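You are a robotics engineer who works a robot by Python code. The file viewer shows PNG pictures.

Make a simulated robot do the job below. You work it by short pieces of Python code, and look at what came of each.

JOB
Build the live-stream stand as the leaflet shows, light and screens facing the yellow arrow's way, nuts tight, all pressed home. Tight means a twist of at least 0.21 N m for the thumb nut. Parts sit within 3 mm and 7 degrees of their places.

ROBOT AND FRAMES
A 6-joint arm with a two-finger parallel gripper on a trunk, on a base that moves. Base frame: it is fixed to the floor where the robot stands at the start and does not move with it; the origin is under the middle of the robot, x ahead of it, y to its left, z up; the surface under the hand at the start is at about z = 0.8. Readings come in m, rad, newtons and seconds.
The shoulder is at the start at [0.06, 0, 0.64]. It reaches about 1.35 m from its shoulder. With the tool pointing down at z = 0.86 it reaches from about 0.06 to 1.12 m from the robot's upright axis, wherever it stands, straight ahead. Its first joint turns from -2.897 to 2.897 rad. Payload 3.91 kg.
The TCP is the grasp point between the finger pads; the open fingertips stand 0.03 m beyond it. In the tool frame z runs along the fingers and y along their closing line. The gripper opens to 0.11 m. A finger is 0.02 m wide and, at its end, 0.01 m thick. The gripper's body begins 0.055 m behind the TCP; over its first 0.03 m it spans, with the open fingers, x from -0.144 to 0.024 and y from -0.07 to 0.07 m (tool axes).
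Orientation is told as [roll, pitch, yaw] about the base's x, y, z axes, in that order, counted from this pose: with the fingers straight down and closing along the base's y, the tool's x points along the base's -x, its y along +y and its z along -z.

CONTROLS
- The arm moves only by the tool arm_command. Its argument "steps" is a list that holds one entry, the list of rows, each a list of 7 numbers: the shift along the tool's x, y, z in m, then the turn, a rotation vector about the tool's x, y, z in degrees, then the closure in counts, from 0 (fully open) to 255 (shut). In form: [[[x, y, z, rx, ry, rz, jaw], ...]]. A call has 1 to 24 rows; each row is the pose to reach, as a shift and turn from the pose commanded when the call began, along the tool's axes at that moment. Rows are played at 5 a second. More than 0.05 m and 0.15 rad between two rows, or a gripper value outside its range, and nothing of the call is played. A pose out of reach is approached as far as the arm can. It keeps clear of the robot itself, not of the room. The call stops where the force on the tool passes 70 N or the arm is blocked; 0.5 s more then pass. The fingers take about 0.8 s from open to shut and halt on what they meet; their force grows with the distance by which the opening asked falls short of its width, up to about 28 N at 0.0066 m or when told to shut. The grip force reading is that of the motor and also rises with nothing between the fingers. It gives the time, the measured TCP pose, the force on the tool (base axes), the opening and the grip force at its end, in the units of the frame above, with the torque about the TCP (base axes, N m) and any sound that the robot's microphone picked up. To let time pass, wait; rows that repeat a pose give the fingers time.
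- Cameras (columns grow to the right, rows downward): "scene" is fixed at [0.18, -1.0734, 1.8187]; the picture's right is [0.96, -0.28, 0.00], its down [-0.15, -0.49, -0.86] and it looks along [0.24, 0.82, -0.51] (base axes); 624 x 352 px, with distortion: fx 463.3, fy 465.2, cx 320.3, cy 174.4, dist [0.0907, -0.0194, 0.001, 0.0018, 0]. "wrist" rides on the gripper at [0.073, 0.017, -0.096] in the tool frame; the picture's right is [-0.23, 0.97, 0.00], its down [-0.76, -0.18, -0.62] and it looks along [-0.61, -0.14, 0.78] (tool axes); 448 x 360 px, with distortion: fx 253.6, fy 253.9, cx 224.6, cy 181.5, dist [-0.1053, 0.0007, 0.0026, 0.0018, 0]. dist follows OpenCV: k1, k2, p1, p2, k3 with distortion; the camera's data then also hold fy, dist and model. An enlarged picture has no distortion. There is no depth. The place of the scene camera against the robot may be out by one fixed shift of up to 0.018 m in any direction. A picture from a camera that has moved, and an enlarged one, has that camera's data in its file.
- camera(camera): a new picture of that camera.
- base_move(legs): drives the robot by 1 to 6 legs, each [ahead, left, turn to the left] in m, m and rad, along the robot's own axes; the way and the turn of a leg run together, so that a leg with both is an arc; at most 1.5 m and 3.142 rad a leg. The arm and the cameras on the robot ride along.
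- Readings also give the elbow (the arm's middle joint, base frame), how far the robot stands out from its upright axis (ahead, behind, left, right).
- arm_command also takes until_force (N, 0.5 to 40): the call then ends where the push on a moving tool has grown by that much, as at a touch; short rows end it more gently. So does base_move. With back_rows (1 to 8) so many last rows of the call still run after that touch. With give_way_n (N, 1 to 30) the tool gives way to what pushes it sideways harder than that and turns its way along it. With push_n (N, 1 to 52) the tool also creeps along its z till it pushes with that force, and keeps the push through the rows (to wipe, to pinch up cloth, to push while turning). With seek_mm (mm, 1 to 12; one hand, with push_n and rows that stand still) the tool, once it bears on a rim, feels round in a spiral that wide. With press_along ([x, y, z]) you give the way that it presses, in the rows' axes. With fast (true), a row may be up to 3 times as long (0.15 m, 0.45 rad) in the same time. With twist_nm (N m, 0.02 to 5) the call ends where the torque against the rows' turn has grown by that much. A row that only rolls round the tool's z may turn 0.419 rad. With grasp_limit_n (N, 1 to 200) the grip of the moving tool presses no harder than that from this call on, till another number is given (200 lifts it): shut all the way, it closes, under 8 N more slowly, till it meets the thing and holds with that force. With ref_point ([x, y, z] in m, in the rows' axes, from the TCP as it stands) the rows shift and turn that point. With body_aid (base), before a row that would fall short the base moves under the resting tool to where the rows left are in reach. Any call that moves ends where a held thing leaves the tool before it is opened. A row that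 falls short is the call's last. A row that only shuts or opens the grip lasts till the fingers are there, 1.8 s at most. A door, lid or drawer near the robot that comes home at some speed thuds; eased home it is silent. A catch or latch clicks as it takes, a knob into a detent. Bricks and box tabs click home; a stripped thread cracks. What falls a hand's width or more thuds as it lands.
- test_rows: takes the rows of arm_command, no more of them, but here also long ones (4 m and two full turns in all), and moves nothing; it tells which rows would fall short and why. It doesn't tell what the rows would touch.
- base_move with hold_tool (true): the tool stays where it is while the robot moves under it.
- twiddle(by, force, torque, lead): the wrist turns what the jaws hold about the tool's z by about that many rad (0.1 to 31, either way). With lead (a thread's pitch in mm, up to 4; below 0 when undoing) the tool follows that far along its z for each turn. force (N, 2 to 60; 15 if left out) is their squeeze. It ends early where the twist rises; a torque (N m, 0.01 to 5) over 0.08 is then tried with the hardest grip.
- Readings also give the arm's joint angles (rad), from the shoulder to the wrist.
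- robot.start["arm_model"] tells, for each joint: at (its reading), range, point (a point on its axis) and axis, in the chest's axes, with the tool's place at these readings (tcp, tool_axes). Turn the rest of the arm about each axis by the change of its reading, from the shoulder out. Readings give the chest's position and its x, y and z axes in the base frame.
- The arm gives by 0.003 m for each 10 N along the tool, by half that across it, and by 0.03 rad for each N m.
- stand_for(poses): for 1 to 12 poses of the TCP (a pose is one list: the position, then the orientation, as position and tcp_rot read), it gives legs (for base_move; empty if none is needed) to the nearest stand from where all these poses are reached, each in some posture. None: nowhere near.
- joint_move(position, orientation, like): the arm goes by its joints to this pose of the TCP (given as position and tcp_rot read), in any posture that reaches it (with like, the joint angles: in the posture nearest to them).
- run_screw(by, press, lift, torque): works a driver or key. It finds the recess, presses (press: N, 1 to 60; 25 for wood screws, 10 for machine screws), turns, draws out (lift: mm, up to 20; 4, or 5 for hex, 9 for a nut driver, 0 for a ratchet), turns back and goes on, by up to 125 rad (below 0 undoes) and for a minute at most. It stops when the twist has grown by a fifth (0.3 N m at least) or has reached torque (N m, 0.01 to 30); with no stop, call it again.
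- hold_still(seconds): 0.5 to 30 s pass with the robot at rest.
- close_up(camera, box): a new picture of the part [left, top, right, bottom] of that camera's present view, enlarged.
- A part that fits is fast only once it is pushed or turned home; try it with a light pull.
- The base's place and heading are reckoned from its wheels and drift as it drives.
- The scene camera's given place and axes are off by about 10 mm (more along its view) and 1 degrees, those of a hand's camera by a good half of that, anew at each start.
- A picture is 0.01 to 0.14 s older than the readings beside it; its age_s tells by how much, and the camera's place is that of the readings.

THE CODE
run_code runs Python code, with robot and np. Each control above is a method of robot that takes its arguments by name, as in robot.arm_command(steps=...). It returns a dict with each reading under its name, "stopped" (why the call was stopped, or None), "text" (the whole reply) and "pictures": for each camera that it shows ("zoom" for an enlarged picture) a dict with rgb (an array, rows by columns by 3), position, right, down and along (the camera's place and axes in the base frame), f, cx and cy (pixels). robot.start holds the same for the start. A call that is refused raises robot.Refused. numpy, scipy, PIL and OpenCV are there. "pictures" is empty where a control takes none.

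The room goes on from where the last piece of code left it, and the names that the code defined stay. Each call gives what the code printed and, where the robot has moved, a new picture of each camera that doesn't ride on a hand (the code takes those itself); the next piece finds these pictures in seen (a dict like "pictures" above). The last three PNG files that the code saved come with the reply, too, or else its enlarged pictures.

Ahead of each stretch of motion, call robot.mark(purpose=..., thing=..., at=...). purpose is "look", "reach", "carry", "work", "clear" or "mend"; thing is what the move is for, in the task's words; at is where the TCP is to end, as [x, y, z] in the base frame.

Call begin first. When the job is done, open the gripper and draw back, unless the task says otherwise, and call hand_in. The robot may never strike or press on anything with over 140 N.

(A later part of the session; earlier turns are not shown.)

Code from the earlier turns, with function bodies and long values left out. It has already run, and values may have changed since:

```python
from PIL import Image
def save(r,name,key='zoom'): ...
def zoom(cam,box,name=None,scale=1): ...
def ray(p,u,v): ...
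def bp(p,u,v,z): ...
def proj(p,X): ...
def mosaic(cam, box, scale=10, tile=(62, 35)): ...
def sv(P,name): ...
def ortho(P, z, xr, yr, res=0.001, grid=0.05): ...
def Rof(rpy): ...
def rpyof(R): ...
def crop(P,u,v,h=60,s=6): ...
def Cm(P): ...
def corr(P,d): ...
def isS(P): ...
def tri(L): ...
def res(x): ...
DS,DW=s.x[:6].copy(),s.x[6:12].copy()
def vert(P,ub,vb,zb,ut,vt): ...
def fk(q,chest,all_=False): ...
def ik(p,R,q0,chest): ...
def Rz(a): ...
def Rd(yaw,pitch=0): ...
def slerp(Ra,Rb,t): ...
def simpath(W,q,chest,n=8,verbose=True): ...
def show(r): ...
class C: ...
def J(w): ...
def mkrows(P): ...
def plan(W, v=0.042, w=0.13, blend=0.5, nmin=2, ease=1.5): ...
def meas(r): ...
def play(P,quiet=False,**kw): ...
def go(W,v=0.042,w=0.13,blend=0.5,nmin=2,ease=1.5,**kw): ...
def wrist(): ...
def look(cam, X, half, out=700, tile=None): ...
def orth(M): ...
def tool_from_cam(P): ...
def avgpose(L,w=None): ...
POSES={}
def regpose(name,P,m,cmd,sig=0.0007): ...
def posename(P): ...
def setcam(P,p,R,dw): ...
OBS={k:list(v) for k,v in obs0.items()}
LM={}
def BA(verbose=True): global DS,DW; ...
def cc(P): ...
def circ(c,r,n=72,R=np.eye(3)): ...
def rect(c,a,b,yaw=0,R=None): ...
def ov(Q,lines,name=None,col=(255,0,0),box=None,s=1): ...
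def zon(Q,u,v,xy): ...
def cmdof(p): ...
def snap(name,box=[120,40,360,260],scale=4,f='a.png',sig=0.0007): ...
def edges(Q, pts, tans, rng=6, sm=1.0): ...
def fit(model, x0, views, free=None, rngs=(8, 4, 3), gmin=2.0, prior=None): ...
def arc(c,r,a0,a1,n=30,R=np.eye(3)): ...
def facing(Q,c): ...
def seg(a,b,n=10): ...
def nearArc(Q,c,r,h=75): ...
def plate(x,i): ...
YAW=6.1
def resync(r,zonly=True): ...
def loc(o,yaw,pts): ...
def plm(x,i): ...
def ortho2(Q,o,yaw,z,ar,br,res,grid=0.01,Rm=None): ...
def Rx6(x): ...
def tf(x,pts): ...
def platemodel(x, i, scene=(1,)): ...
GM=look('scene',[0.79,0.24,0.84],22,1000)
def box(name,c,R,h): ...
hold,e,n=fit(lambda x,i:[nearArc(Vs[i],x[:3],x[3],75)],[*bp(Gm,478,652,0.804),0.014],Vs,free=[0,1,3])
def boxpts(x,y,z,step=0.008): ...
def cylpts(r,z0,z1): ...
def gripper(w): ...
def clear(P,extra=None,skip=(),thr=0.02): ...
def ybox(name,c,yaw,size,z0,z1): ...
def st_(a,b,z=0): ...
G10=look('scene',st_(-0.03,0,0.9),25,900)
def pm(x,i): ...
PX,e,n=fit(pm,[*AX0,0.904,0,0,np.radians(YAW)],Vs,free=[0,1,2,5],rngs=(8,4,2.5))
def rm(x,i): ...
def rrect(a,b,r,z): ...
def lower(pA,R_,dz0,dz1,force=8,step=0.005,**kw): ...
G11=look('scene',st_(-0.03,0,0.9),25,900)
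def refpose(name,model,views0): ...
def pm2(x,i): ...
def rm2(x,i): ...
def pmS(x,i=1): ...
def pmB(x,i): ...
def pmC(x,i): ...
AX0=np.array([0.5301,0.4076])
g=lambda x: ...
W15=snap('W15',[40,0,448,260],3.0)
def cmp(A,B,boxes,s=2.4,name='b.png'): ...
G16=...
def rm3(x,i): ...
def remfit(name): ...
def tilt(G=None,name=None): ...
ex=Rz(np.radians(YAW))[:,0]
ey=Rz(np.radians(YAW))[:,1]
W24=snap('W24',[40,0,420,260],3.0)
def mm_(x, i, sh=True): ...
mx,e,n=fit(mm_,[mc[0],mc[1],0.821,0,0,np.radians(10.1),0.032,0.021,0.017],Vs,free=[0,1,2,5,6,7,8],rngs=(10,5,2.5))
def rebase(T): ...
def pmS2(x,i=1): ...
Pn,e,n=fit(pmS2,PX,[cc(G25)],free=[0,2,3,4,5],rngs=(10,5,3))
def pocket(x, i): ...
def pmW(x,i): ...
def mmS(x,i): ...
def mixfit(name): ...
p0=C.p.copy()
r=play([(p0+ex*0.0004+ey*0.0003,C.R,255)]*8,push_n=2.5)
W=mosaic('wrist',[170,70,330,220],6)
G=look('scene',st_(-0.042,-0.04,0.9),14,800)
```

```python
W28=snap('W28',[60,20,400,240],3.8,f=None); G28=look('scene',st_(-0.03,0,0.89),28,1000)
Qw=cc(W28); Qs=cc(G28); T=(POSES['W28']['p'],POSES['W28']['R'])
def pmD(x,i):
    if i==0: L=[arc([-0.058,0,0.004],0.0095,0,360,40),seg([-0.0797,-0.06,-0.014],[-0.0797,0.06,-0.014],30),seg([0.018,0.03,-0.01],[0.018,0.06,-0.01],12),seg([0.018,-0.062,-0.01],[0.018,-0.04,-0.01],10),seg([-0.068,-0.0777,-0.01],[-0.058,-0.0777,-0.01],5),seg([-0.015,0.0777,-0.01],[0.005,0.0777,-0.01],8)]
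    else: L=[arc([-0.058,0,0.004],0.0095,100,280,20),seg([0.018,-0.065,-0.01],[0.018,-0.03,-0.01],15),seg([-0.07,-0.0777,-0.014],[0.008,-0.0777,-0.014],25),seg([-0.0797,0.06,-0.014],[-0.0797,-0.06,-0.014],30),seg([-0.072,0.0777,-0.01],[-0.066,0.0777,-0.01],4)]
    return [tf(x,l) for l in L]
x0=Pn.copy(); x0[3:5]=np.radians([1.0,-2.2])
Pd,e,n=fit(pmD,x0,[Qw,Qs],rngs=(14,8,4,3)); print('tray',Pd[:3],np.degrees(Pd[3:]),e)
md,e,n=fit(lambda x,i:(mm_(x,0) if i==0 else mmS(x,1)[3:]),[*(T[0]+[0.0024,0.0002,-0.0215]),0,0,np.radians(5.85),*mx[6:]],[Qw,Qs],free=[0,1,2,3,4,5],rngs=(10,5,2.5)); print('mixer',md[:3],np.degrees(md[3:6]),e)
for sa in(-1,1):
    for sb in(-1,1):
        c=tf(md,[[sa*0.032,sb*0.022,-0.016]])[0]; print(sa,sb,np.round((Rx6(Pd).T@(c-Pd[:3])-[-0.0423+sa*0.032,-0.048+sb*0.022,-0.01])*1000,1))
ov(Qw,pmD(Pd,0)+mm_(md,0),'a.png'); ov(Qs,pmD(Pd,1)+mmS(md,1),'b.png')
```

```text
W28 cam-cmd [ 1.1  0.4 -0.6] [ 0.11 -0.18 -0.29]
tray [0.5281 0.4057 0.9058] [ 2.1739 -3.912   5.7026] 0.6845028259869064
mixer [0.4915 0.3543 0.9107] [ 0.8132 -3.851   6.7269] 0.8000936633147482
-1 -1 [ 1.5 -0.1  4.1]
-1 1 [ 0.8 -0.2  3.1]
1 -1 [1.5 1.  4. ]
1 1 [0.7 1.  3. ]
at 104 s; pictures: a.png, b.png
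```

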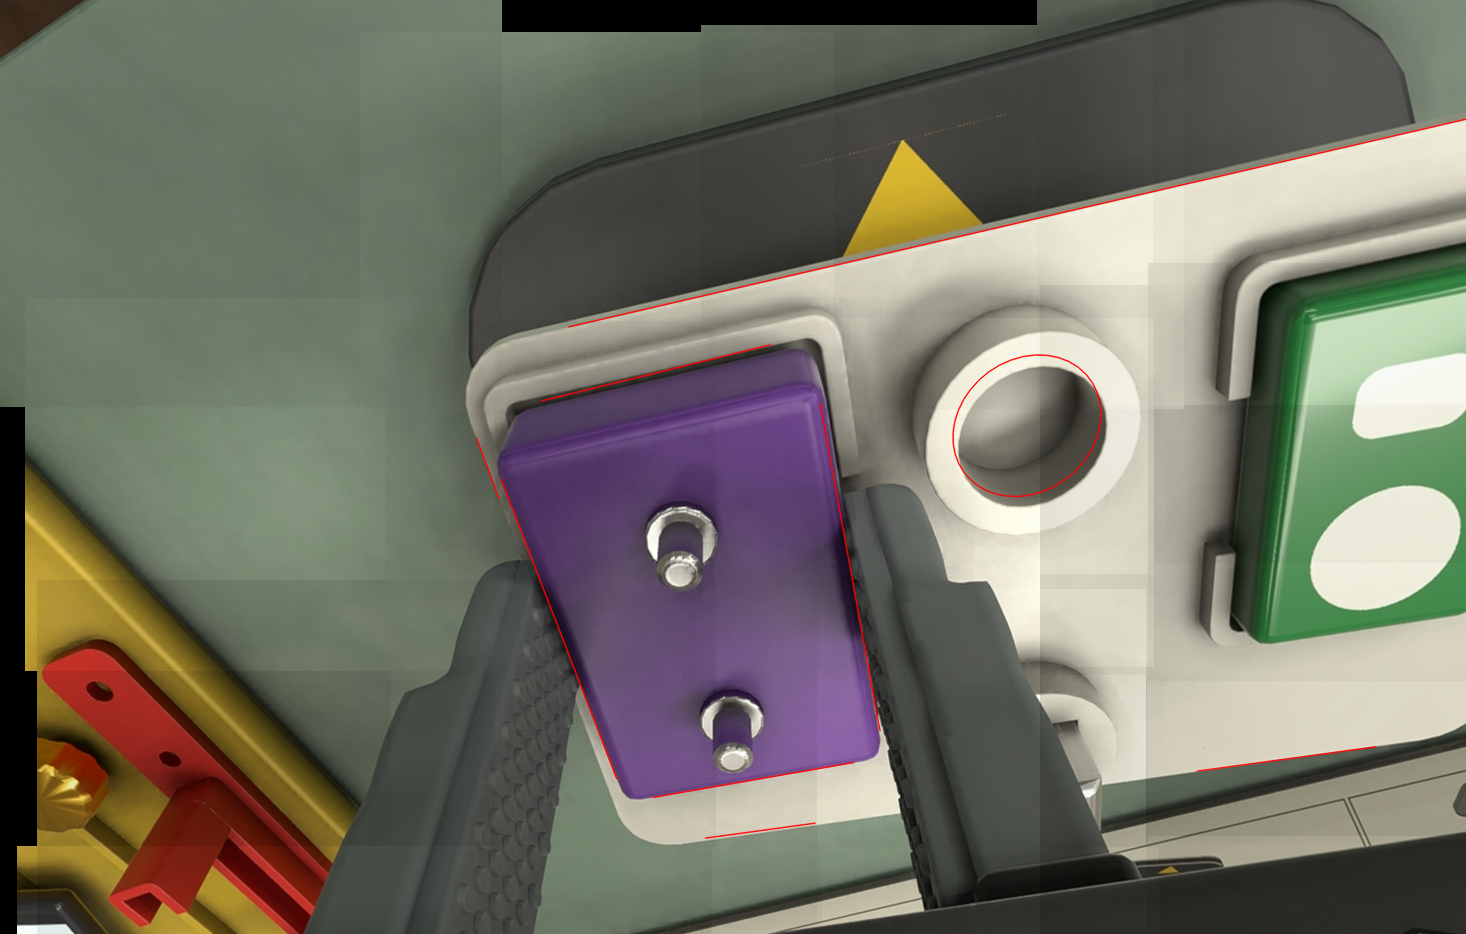

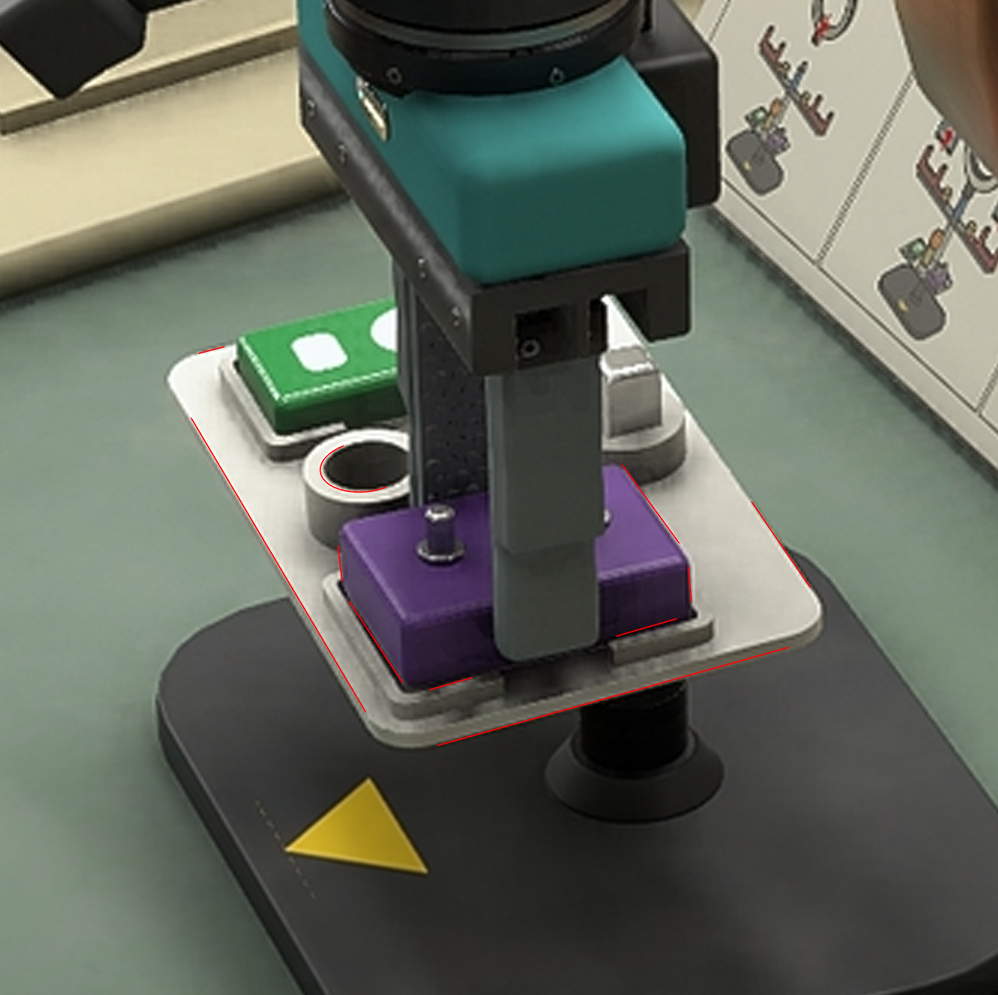

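```python
r=play([(C.p,C.R,J(0.052))]*2)
W=mosaic('wrist',[170,70,330,220],6); sv(W,'a.png'); G=look('scene',st_(-0.042,-0.04,0.9),14,800); sv(G,'b.png')
```

```text
t 105.2 pos [0.4889 0.354  0.9333] rpy [ 0.11 -0.11  5.84] F [0.3, -0.9, 0.6] T [-0.01, 0.01, 0.01] w 0.0522 gf 0.1 stop: None
    mean force: [0.35, 0.0, 0.34] | joints allow a turn about the tool's z of: [2.618, -3.316]
    rows 2 meas-cmd mm/deg [-1.13 -0.02  1.06  0.13 -0.1  -0.21]
at 105 s; pictures: scene, a.png, b.png
```

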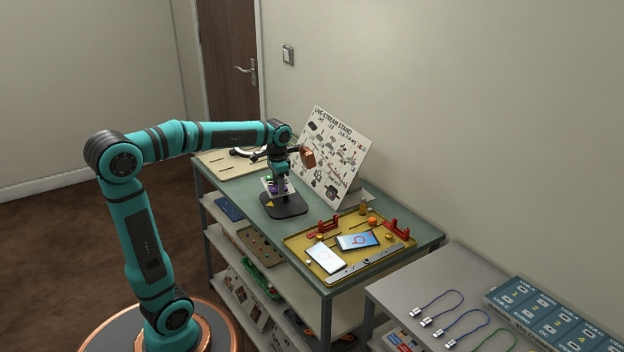

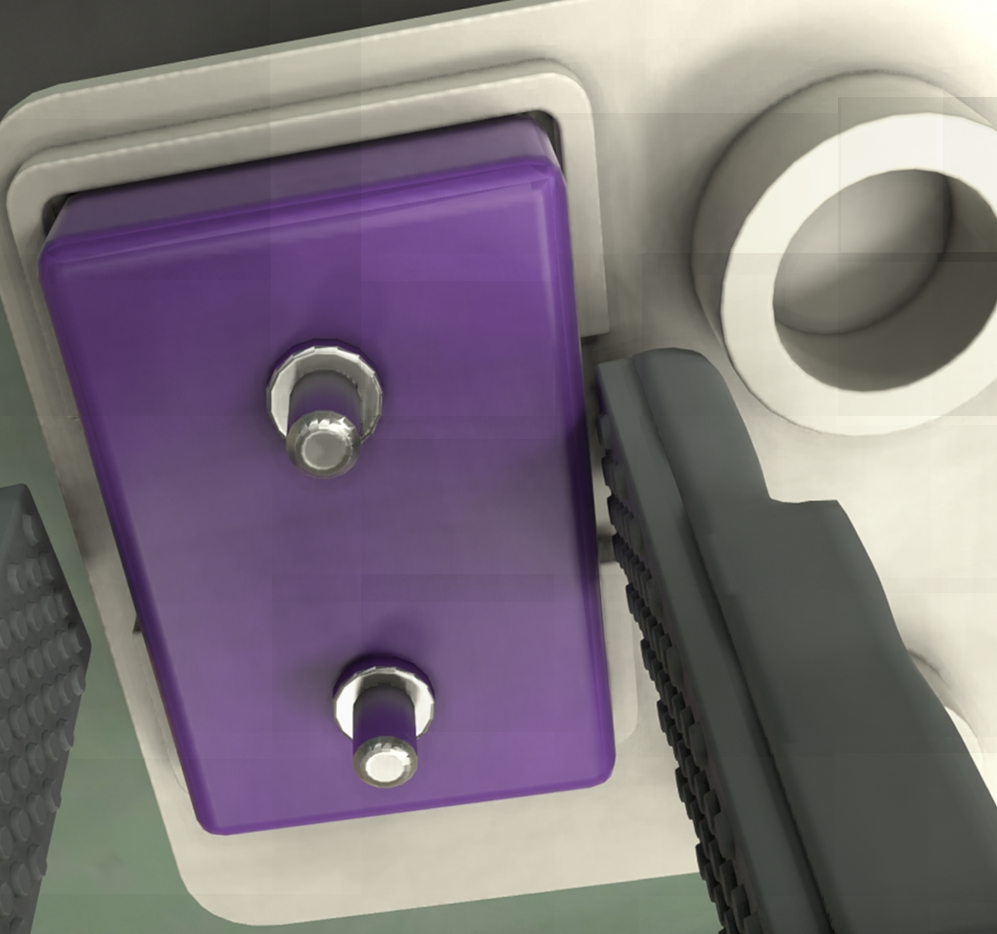

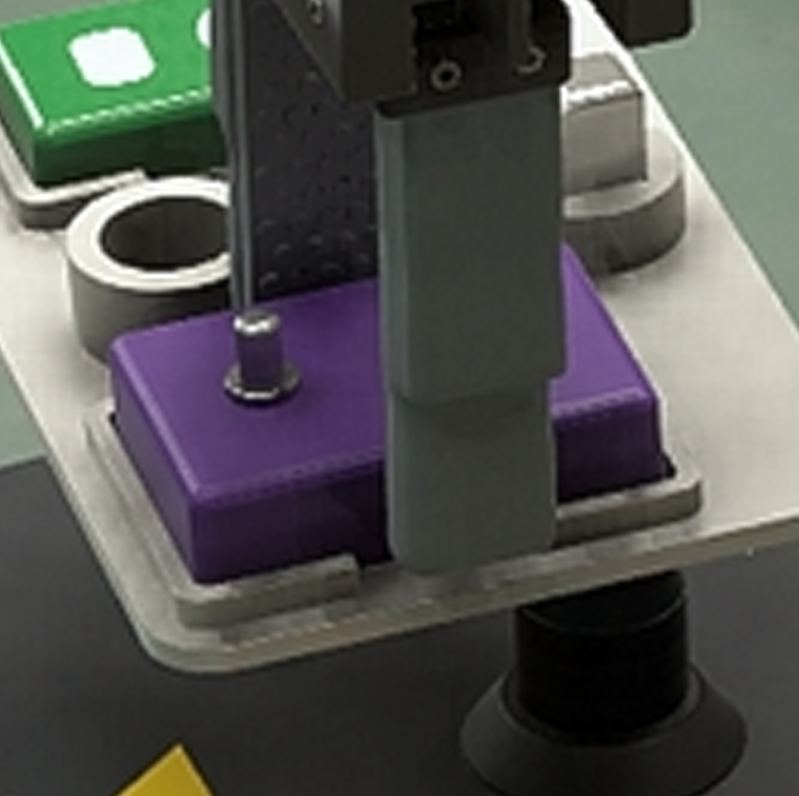

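```python
cmp(G10,G11,[[90,330,800,730]],s=1.1,name='a.png')
for nm,Gx in (('G10',G10),('G11',G11)):
    x,e,n=fit(lambda x,i:[pmS(x)[k] for k in (0,1,3,7)],PX,[cc(Gx)],free=[0,2,3,4,5],rngs=(6,3)); print(nm,x[:3],np.degrees(x[3:]),e)
x,e,n=fit(lambda x,i:[pmS(x)[k] for k in (0,1,3,7)],PX,[cc(G16)],free=[0,2,3,4,5],rngs=(6,3)); print('G16',x[:3],np.degrees(x[3:]),e)
G29=look('scene',st_(-0.03,0,0.89),28,1000); sv(G29,'b.png')
W29=snap('W29',[60,20,448,260],3.4,f='c.png')
```

```text
G10 [0.5298 0.4074 0.9036] [-0.0454  0.3034  5.9974] 0.23296595755363686
G11 [0.5295 0.4074 0.9043] [-2.6528 -0.6588  5.7413] 0.16994343590479055
G16 [0.5296 0.4074 0.9032] [-0.1614  0.4344  6.1246] 0.21027295392641276
W29 cam-cmd [ 0.9  0.2 -0.7] [ 0.06 -0.1  -0.29]
at 105 s; pictures: a.png, b.png, c.png
```

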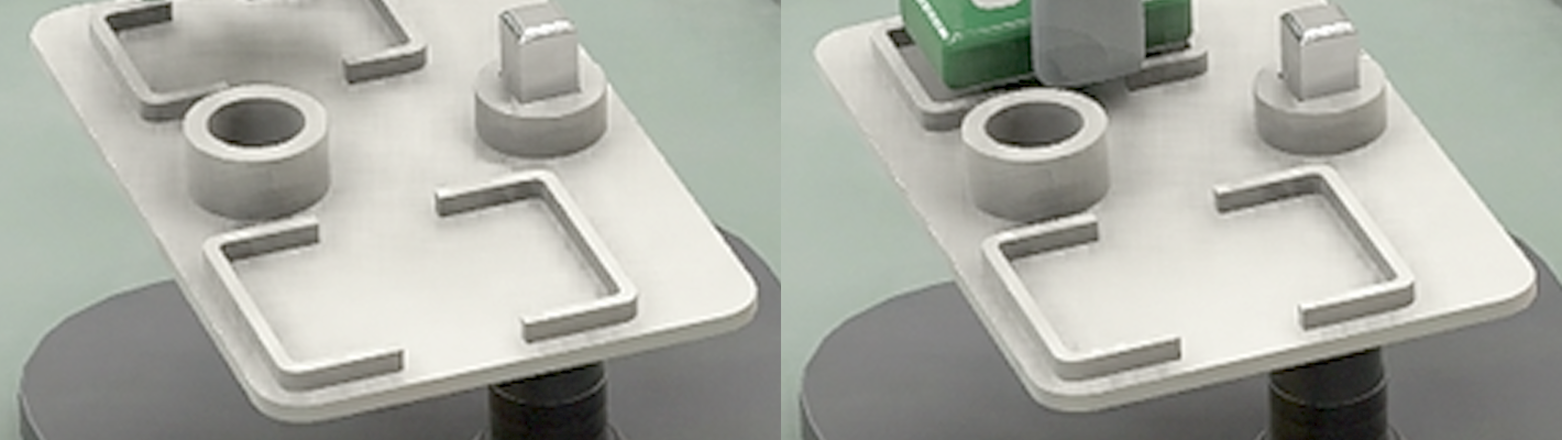

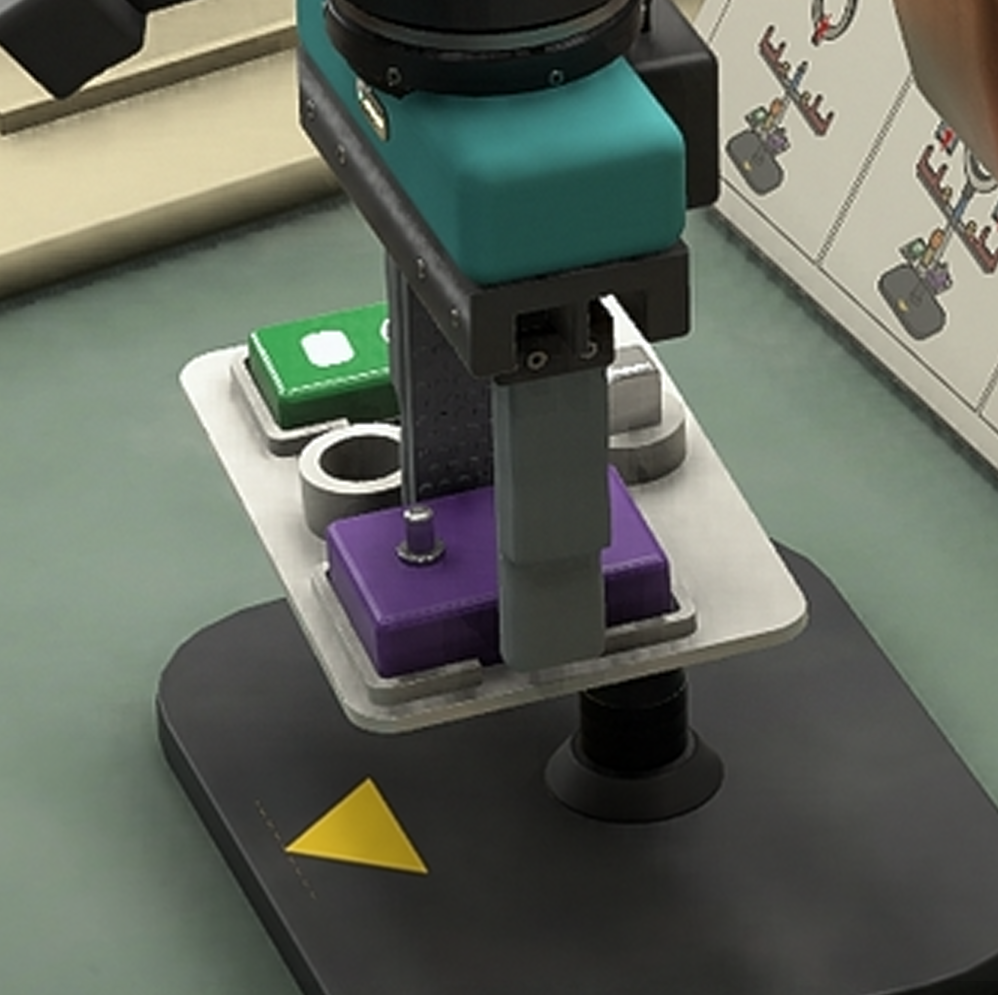

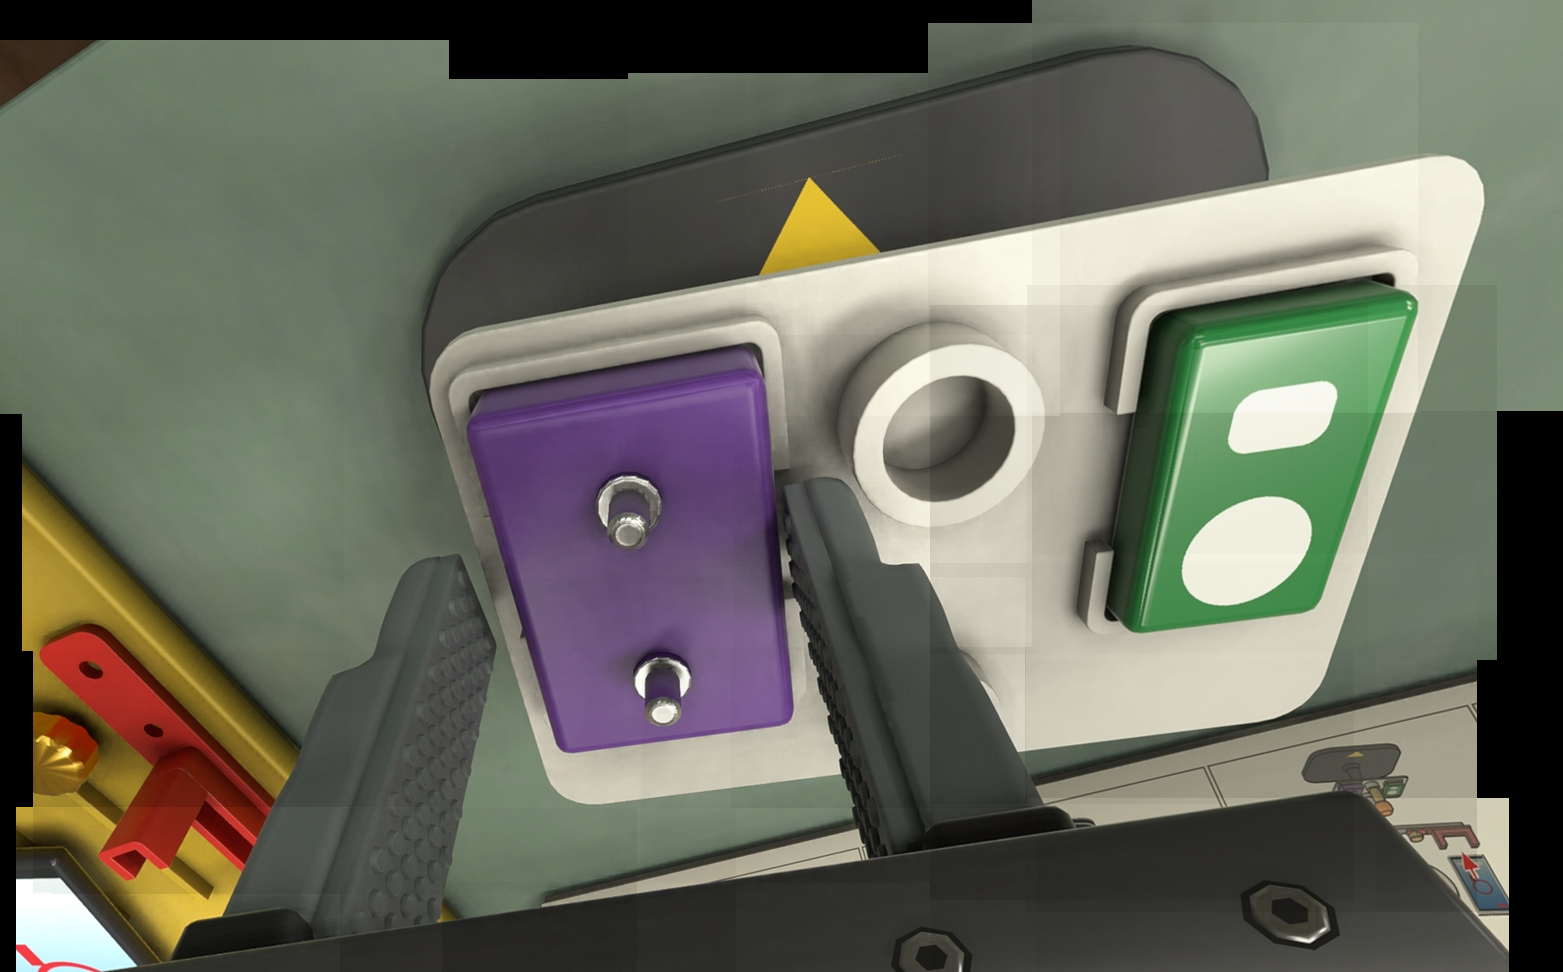

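```python
for n in ['W25','W26','W28','W29']: POSES.pop(n,None)
p0=C.p.copy()
ybox('mixer',st_(-0.042,-0.048),YAW,(0.064,0.044),0.894,0.92)
robot.mark(purpose='mend',thing='accessory tray',at=[*AX0,0.925])
hv=np.array([0.529,0.4076,0.956])
P=plan([(p0+[0,0,0.035],None,None),([0.524,0.40,0.972],Rd(-80),J(0.04)),(hv,Rd(-86),None)],blend=0.5,w=0.146)
P+=[P[-1]]
clear(P[1:]); r=play(P)
W30=snap('W30',[40,0,448,260],3.0); G30=look('scene',st_(-0.03,0,0.89),28,1000); sv(G30,'b.png')
```

```text
rows 14 clear: {'fingers-black': (9, 12), 'fingers-mixer': (15, 0)}
   end q [-0.5  -0.08  1.87 -0.    1.35  2.  ] max step 0.14 err 0.0000 margin 0.62
t 108.4 pos [0.528  0.409  0.9546] rpy [ -0.11  -0.11 -86.12] F [0.0, 0.2, 0.4] T [0.01, 0.0, 0.02] w 0.0412 gf 0.0 stop: None
    joints allow a turn about the tool's z of: [0.873, -4.887]
    rows 15 meas-cmd mm/deg [-1.    1.4  -1.4  -0.12  0.11 -0.12]
W30 cam-cmd [ 0.3  1.5 -1.4] [-0.22  0.19 -0.09]
at 108 s; pictures: scene, a.png, b.png
```

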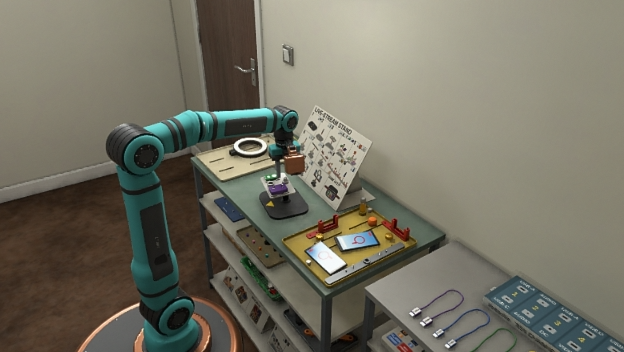

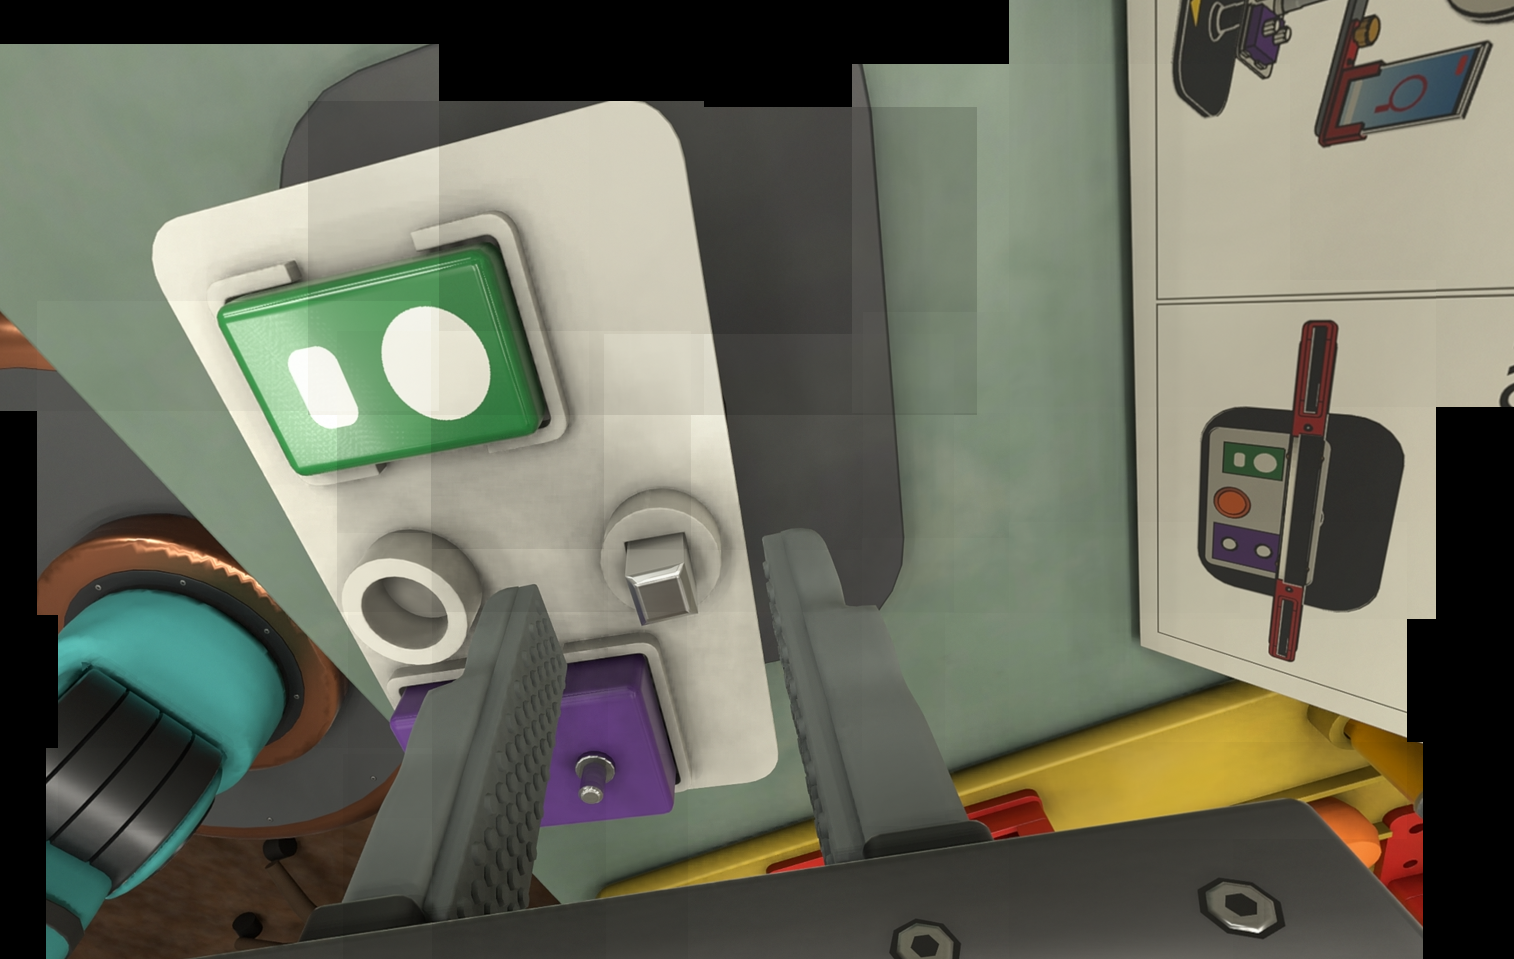

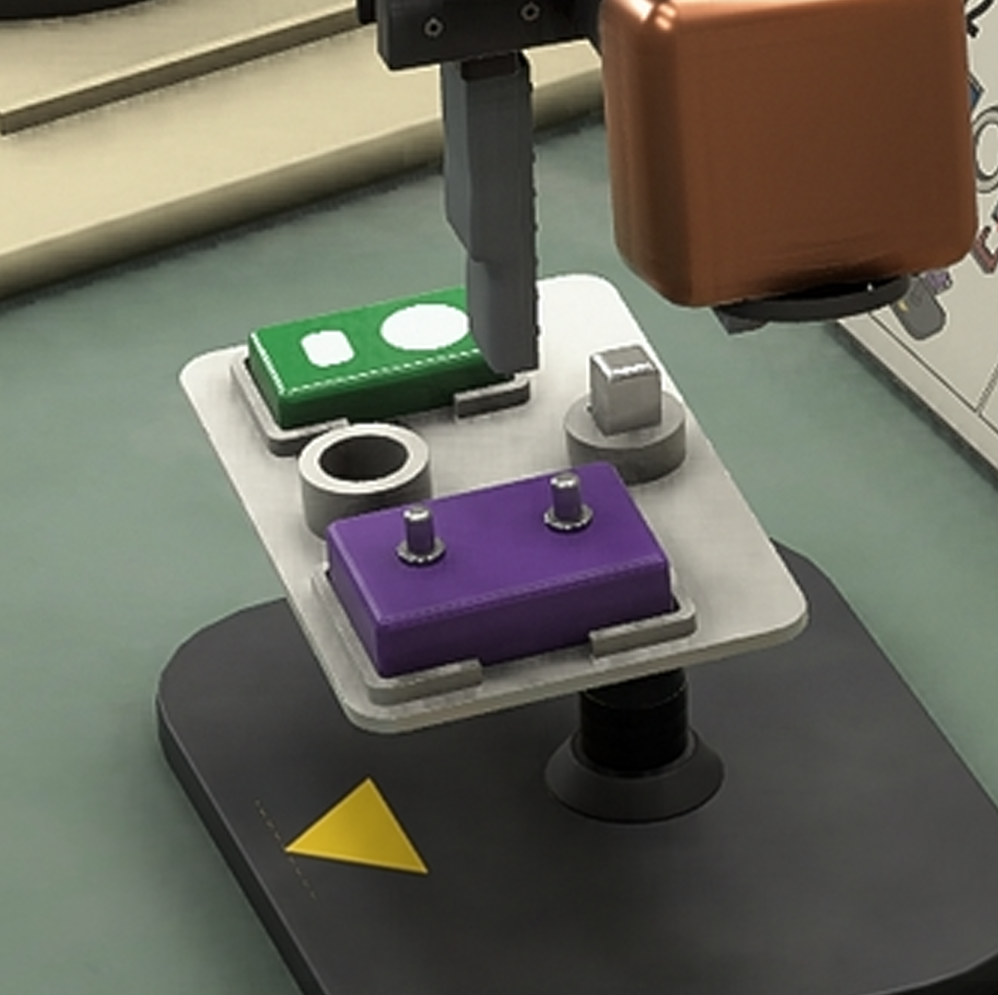

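```python
OBS['l3']+=[(W30,1158,632)]; OBS['l4']+=[(W30,1157,302)]; OBS['cr2h']+=[(W30,1409,827)]
POSES.pop('W15',None); OBS['l3']=[o for o in OBS['l3'] if o[0] is not W15]; OBS['l4']=[o for o in OBS['l4'] if o[0] is not W15]
BA(False); print(DS,DW,LM['spig'])
Vs=[cc(W30),cc(G30)]; T=POSES['W30']['fit']; print(T[0]-C.p,np.degrees(rpyof(T[1])))
def pmE(x,i):
    if i==1: L=[arc([-0.058,0,0.004],0.0095,0,360,40),seg([0.018,-0.065,-0.01],[0.018,-0.03,-0.01],15),seg([0.018,0.065,-0.01],[0.018,0.04,-0.01],15),seg([-0.07,-0.0777,-0.014],[0.008,-0.0777,-0.014],25),seg([-0.082,0.06,-0.014],[-0.082,-0.06,-0.014],30)]
    else: L=[arc([-0.058,0,0.004],0.0095,0,360,40),seg([0.018,0.06,-0.01],[0.018,0.0,-0.01],20),seg([0.018,-0.06,-0.01],[0.018,-0.03,-0.01],10),seg([-0.07,0.0777,-0.01],[-0.02,0.0777,-0.01],15),seg([-0.082,0.065,-0.01],[-0.082,0.02,-0.01],15)]
    return [tf(x,l) for l in L]
Pe,e,n=fit(pmE,[0.5293,0.4076,0.904,0.0,-0.03,np.radians(1.8)],Vs,rngs=(14,8,4,3)); print('tray',Pe[:3],np.degrees(Pe[3:]),e)
ov(Vs[0],pmE(Pe,0),'a.png',box=[100,80,900,850]); 
Wz=mosaic('wrist',[205,120,275,190],12,tile=(56,45))
Image.fromarray(np.hstack([ortho2(cc(Wz),AX0,np.radians(6),z,(-0.016,0.016),(-0.016,0.016),0.00005,grid=0.004) for z in (0.9187,0.904)])).save('b.png')
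```

```text
[-0.0009 -0.0002 -0.0191  0.0111  0.0275 -0.0019] [ 0.0004 -0.0004  0.      0.0114  0.0035 -0.0016] [0.5296 0.4076 0.8337]
[ 0.0001  0.0018 -0.0011] [ -0.0735  -0.2016 -85.9421]
tray [0.5289 0.4073 0.9043] [ 0.4072 -2.9531  3.0027] 0.4778181660873408
at 108 s; pictures: a.png, b.png
```

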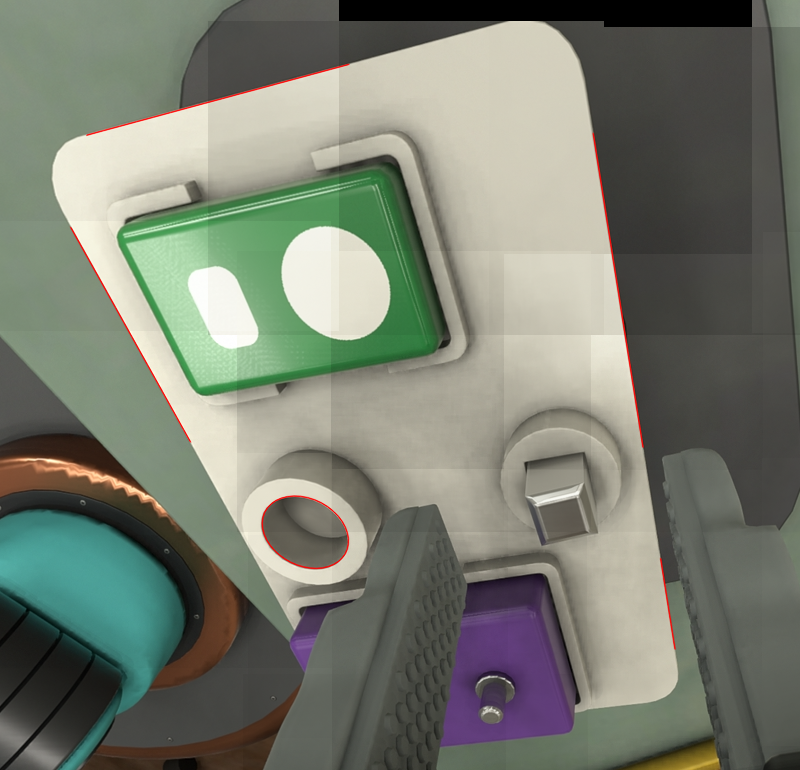

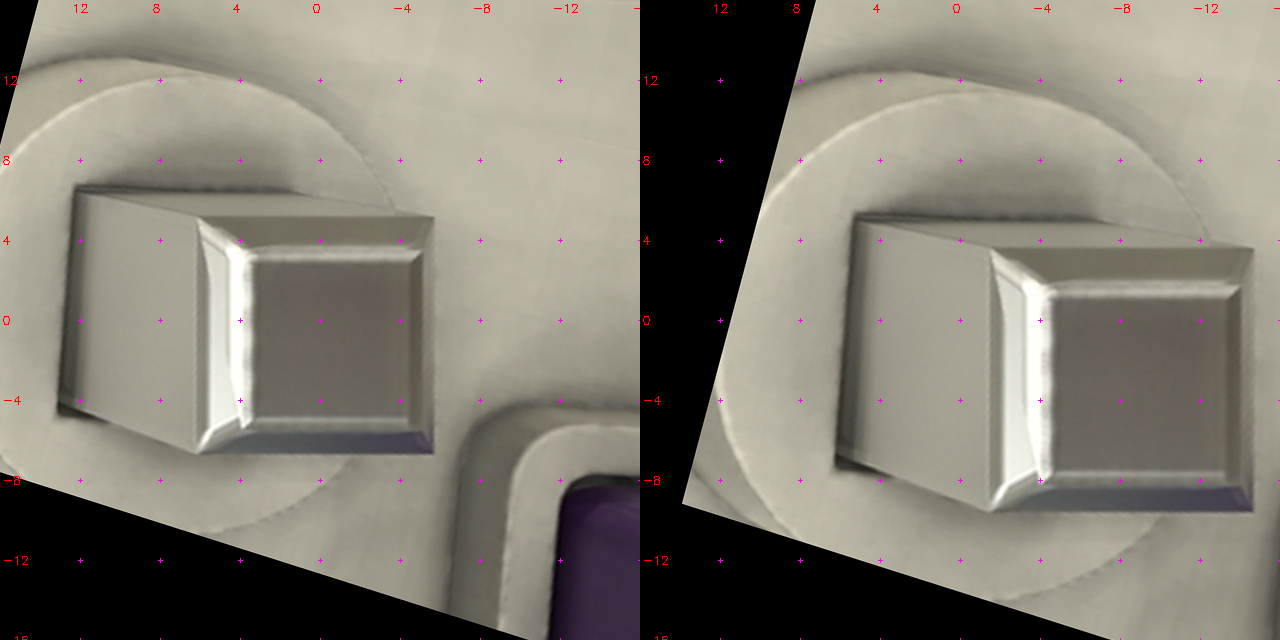

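```python
rebase(T)
Rp=Rx6(Pe); Rg=Rp@Rd(-90)
tg=Pe[:3]+Rp@[0,0,0.0215]
r=play(plan([(tg+Rp@[0,0,0.012],Rg,J(0.038)),(tg,None,None)],v=0.012,w=0.04)+[(tg,Rg,J(0.038)),(tg,Rg,255)])
AX0=np.array([0.5294,0.4076])
lv=np.array([*AX0,0.9038+0.0215])
r=play(plan([(lv,Rd(-84.0),None)],v=0.003,w=0.03)+[(lv,Rd(-84.0),255)]*3)
G31=look('scene',st_(-0.03,0,0.89),28,1000); ov(cc(G31),pmE(np.r_[AX0,0.9036,0,0,np.radians(6.05)],1),'b.png')
```

```text
t 110.0 pos [0.5282 0.4067 0.9255] rpy [  2.64   0.4  -86.92] F [0.0, -0.5, 0.4] T [0.0, 0.01, 0.01] w 0.0244 gf 27.7 stop: None
    mean force: [-0.43, -0.03, -0.2] | joints allow a turn about the tool's z of: [0.873, -4.887]
    rows 6 meas-cmd mm/deg [ 0.35 -0.44 -0.24 -0.02  0.32  0.06]
t 111.5 pos [0.5301 0.406  0.9241] rpy [  0.17   0.11 -84.17] F [0.7, 0.3, 0.3] T [0.04, -0.09, -0.07] w 0.0243 gf 28.0 stop: None
    mean force: [-0.01, 0.41, 0.15] | joints allow a turn about the tool's z of: [1.047, -4.887]
    rows 7 meas-cmd mm/deg [ 0.7  -1.6  -1.2   0.13 -0.16 -0.17]
at 112 s; pictures: scene, b.png
```

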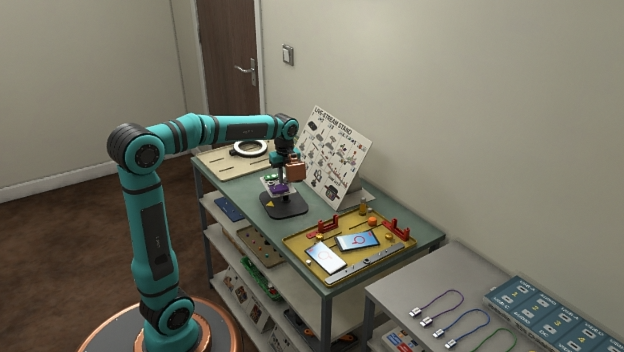

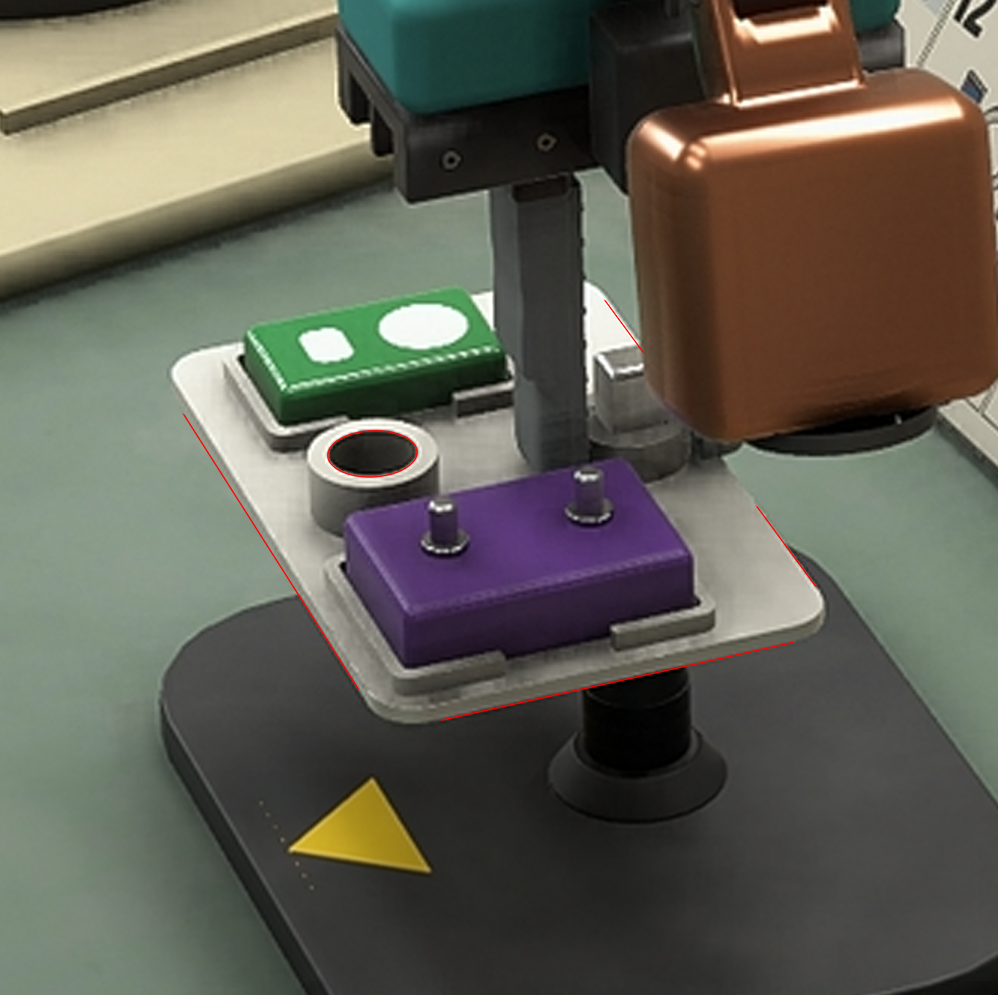

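```python
p0=C.p.copy()
r=play([(p0+[0,0,0.0006*k],C.R,255) for k in range(1,11)],until_force=5)
G32=look('scene',st_(-0.03,0,0.89),28,1000); cmp(G31,G32,[[520,300,760,500],[520,600,760,860]])
```

```text
t 113.0 pos [0.5301 0.4061 0.9241] rpy [  0.06   0.23 -84.11] F [0.3, -0.3, 0.4] T [-0.01, -0.04, -0.04] w 0.0243 gf 28.3 stop: stopped in row 5: the force on the tool changed by as much as was asked; the commanded pose now lies on the row's line, as far along as the tool got
    joints allow a turn about the tool's z of: [1.047, -4.887] | stopped in row 5: the force on the tool changed by as much as was asked; the commanded pose now lies on the row's line, as far along as the tool got
    rows 10 meas-cmd mm/deg [ 0.7  -1.5  -7.2   0.23 -0.03 -0.11]
at 113 s; pictures: scene, b.png
```

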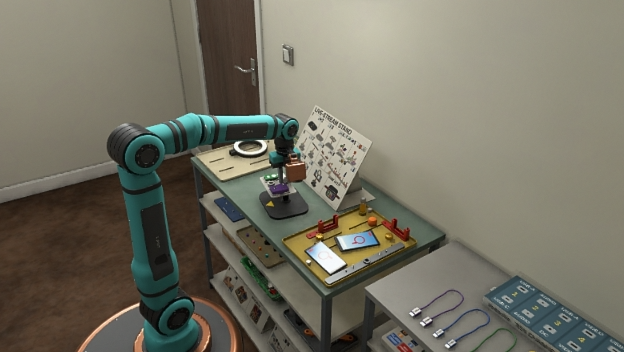

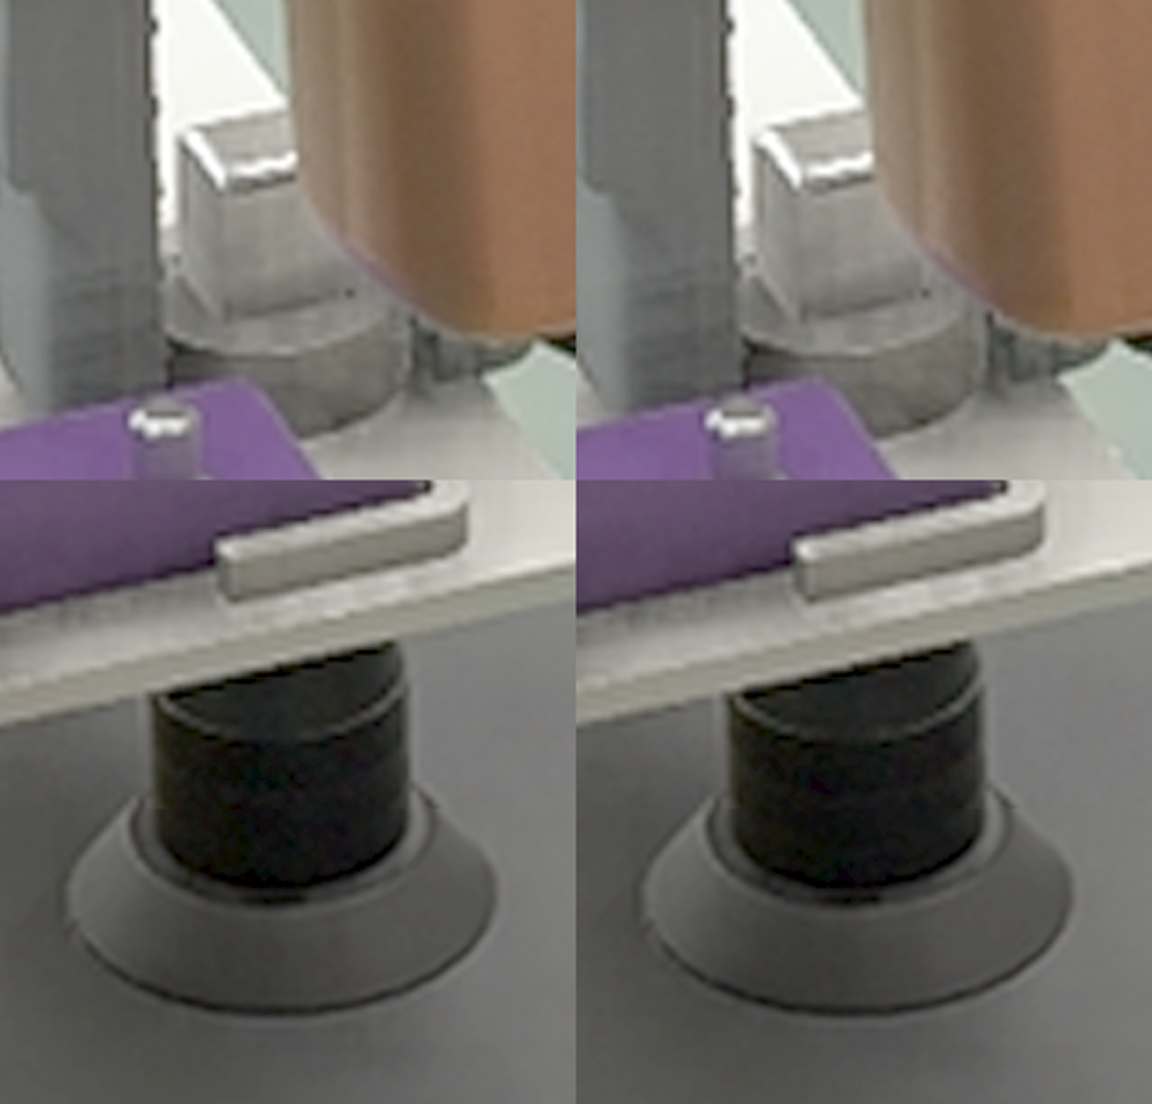

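```python
resync(r,False)
robot.mark(purpose='work',thing='accessory tray',at=[*AX0,0.924])
p0=C.p.copy()
r=play([(p0+[0,0,dz],C.R,255) for dz in (-0.003,-0.006,-0.006,-0.006,-0.002,0.0)]+[(p0,C.R,J(0.04))])
Gm=cc(GM)
hold,e,n=fit(lambda x,i:[nearArc(Gm,x[:3],x[3],75)],hold,[Gm],free=[0,1]); print('holder',hold,zon(Gm,504,294,hold))
Q=cc(W24); x,e,n=fit(lambda x,i:[nearArc(Q,x[:3],x[3],50)],hold,[Q],free=[0,1],rngs=(12,6,3)); print('holder by wrist',x)
MIC=np.array([hold[0],hold[1],0.8635]); Rm=Rd(-97,15)
tgm=MIC-Rm[:,2]*0.0275+[0,0,0.0035]; print(tgm)
robot.mark(purpose='reach',thing='microphone',at=list(tgm))
ybox('mic0',hold,18,(0.02,0.02),0.8,0.877)
P=plan([(p0+[0,0,0.05],None,None),([0.6,0.27,0.985],Rd(-92,8),None),(tgm+[-0.02,-0.02,0.06],Rm,J(0.036)),(tgm+[0,0,0.035],None,None)],blend=0.5); P+=[P[-1]]
clear(P[1:]+[(tgm,Rm,J(0.036))],thr=0.03)
```

```text
t 114.9 pos [0.5298 0.4061 0.9246] rpy [  0.06   0.23 -84.11] F [-0.1, -0.4, 0.0] T [0.02, 0.0, 0.01] w 0.0405 gf 0.0 stop: None
    joints allow a turn about the tool's z of: [1.047, -4.887]
    rows 7 meas-cmd mm/deg [-0.29 -0.2   0.07  0.23 -0.03 -0.11]
holder [0.7897 0.2459 0.804  0.0148] [0.7899 0.2458 0.8764]
holder by wrist [0.7896 0.2471 0.804  0.0148]
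[0.7888 0.2388 0.8936]
rows 13 clear: {'cam-leaflet': (16, 12), 'fingers-mic0': (5, 12), 'fingers-black': (19, 0), 'fingers-mixer': (18, 0)}
   end q [-0.05  0.26  1.6   0.27  1.25  1.66] max step 0.09 err 0.0000 margin 0.63
at 115 s; pictures: scene
```

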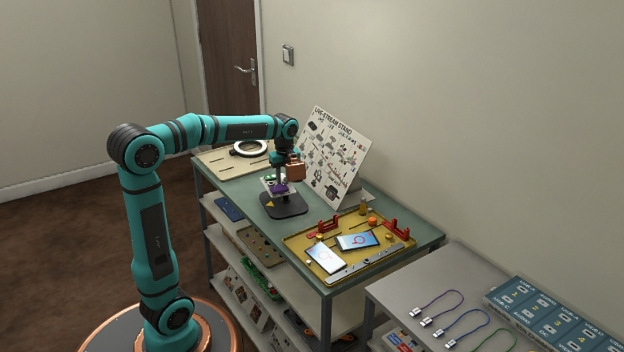

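```python
r=play(P)
W33=snap('W33',[40,0,420,260],3.0); G33=look('scene',[0.79,0.24,0.86],25,900); sv(G33,'b.png')
G34=look('scene',st_(-0.03,0,0.89),28,1000); 
Pe,e,n=fit(lambda x,i:pmE(x,1),np.r_[AX0,0.9036,0,0,np.radians(6.05)],[cc(G34)],free=[0,2,3,4,5],rngs=(10,5,3)); print('tray',Pe[:3],np.degrees(Pe[3:]),e); ov(cc(G34),pmE(Pe,1),'c.png')
```

```text
t 117.8 pos [0.7879 0.2391 0.9297] rpy [ -0.11  15.13 -97.06] F [0.8, 0.6, -0.2] T [0.02, 0.01, -0.02] w 0.0364 gf 0.1 stop: None
    joints allow a turn about the tool's z of: [1.222, -4.538]
    rows 13 meas-cmd mm/deg [-0.89  0.29  1.14  0.14  0.09 -0.03]
W33 cam-cmd [-0.9 -0.4  0.7] [ 0.08  0.25 -0.09]
tray [0.5296 0.4076 0.9035] [ 0.022  -0.2518  5.8439] 0.2708590350295369
at 118 s; pictures: scene, a.png, b.png, c.png
```

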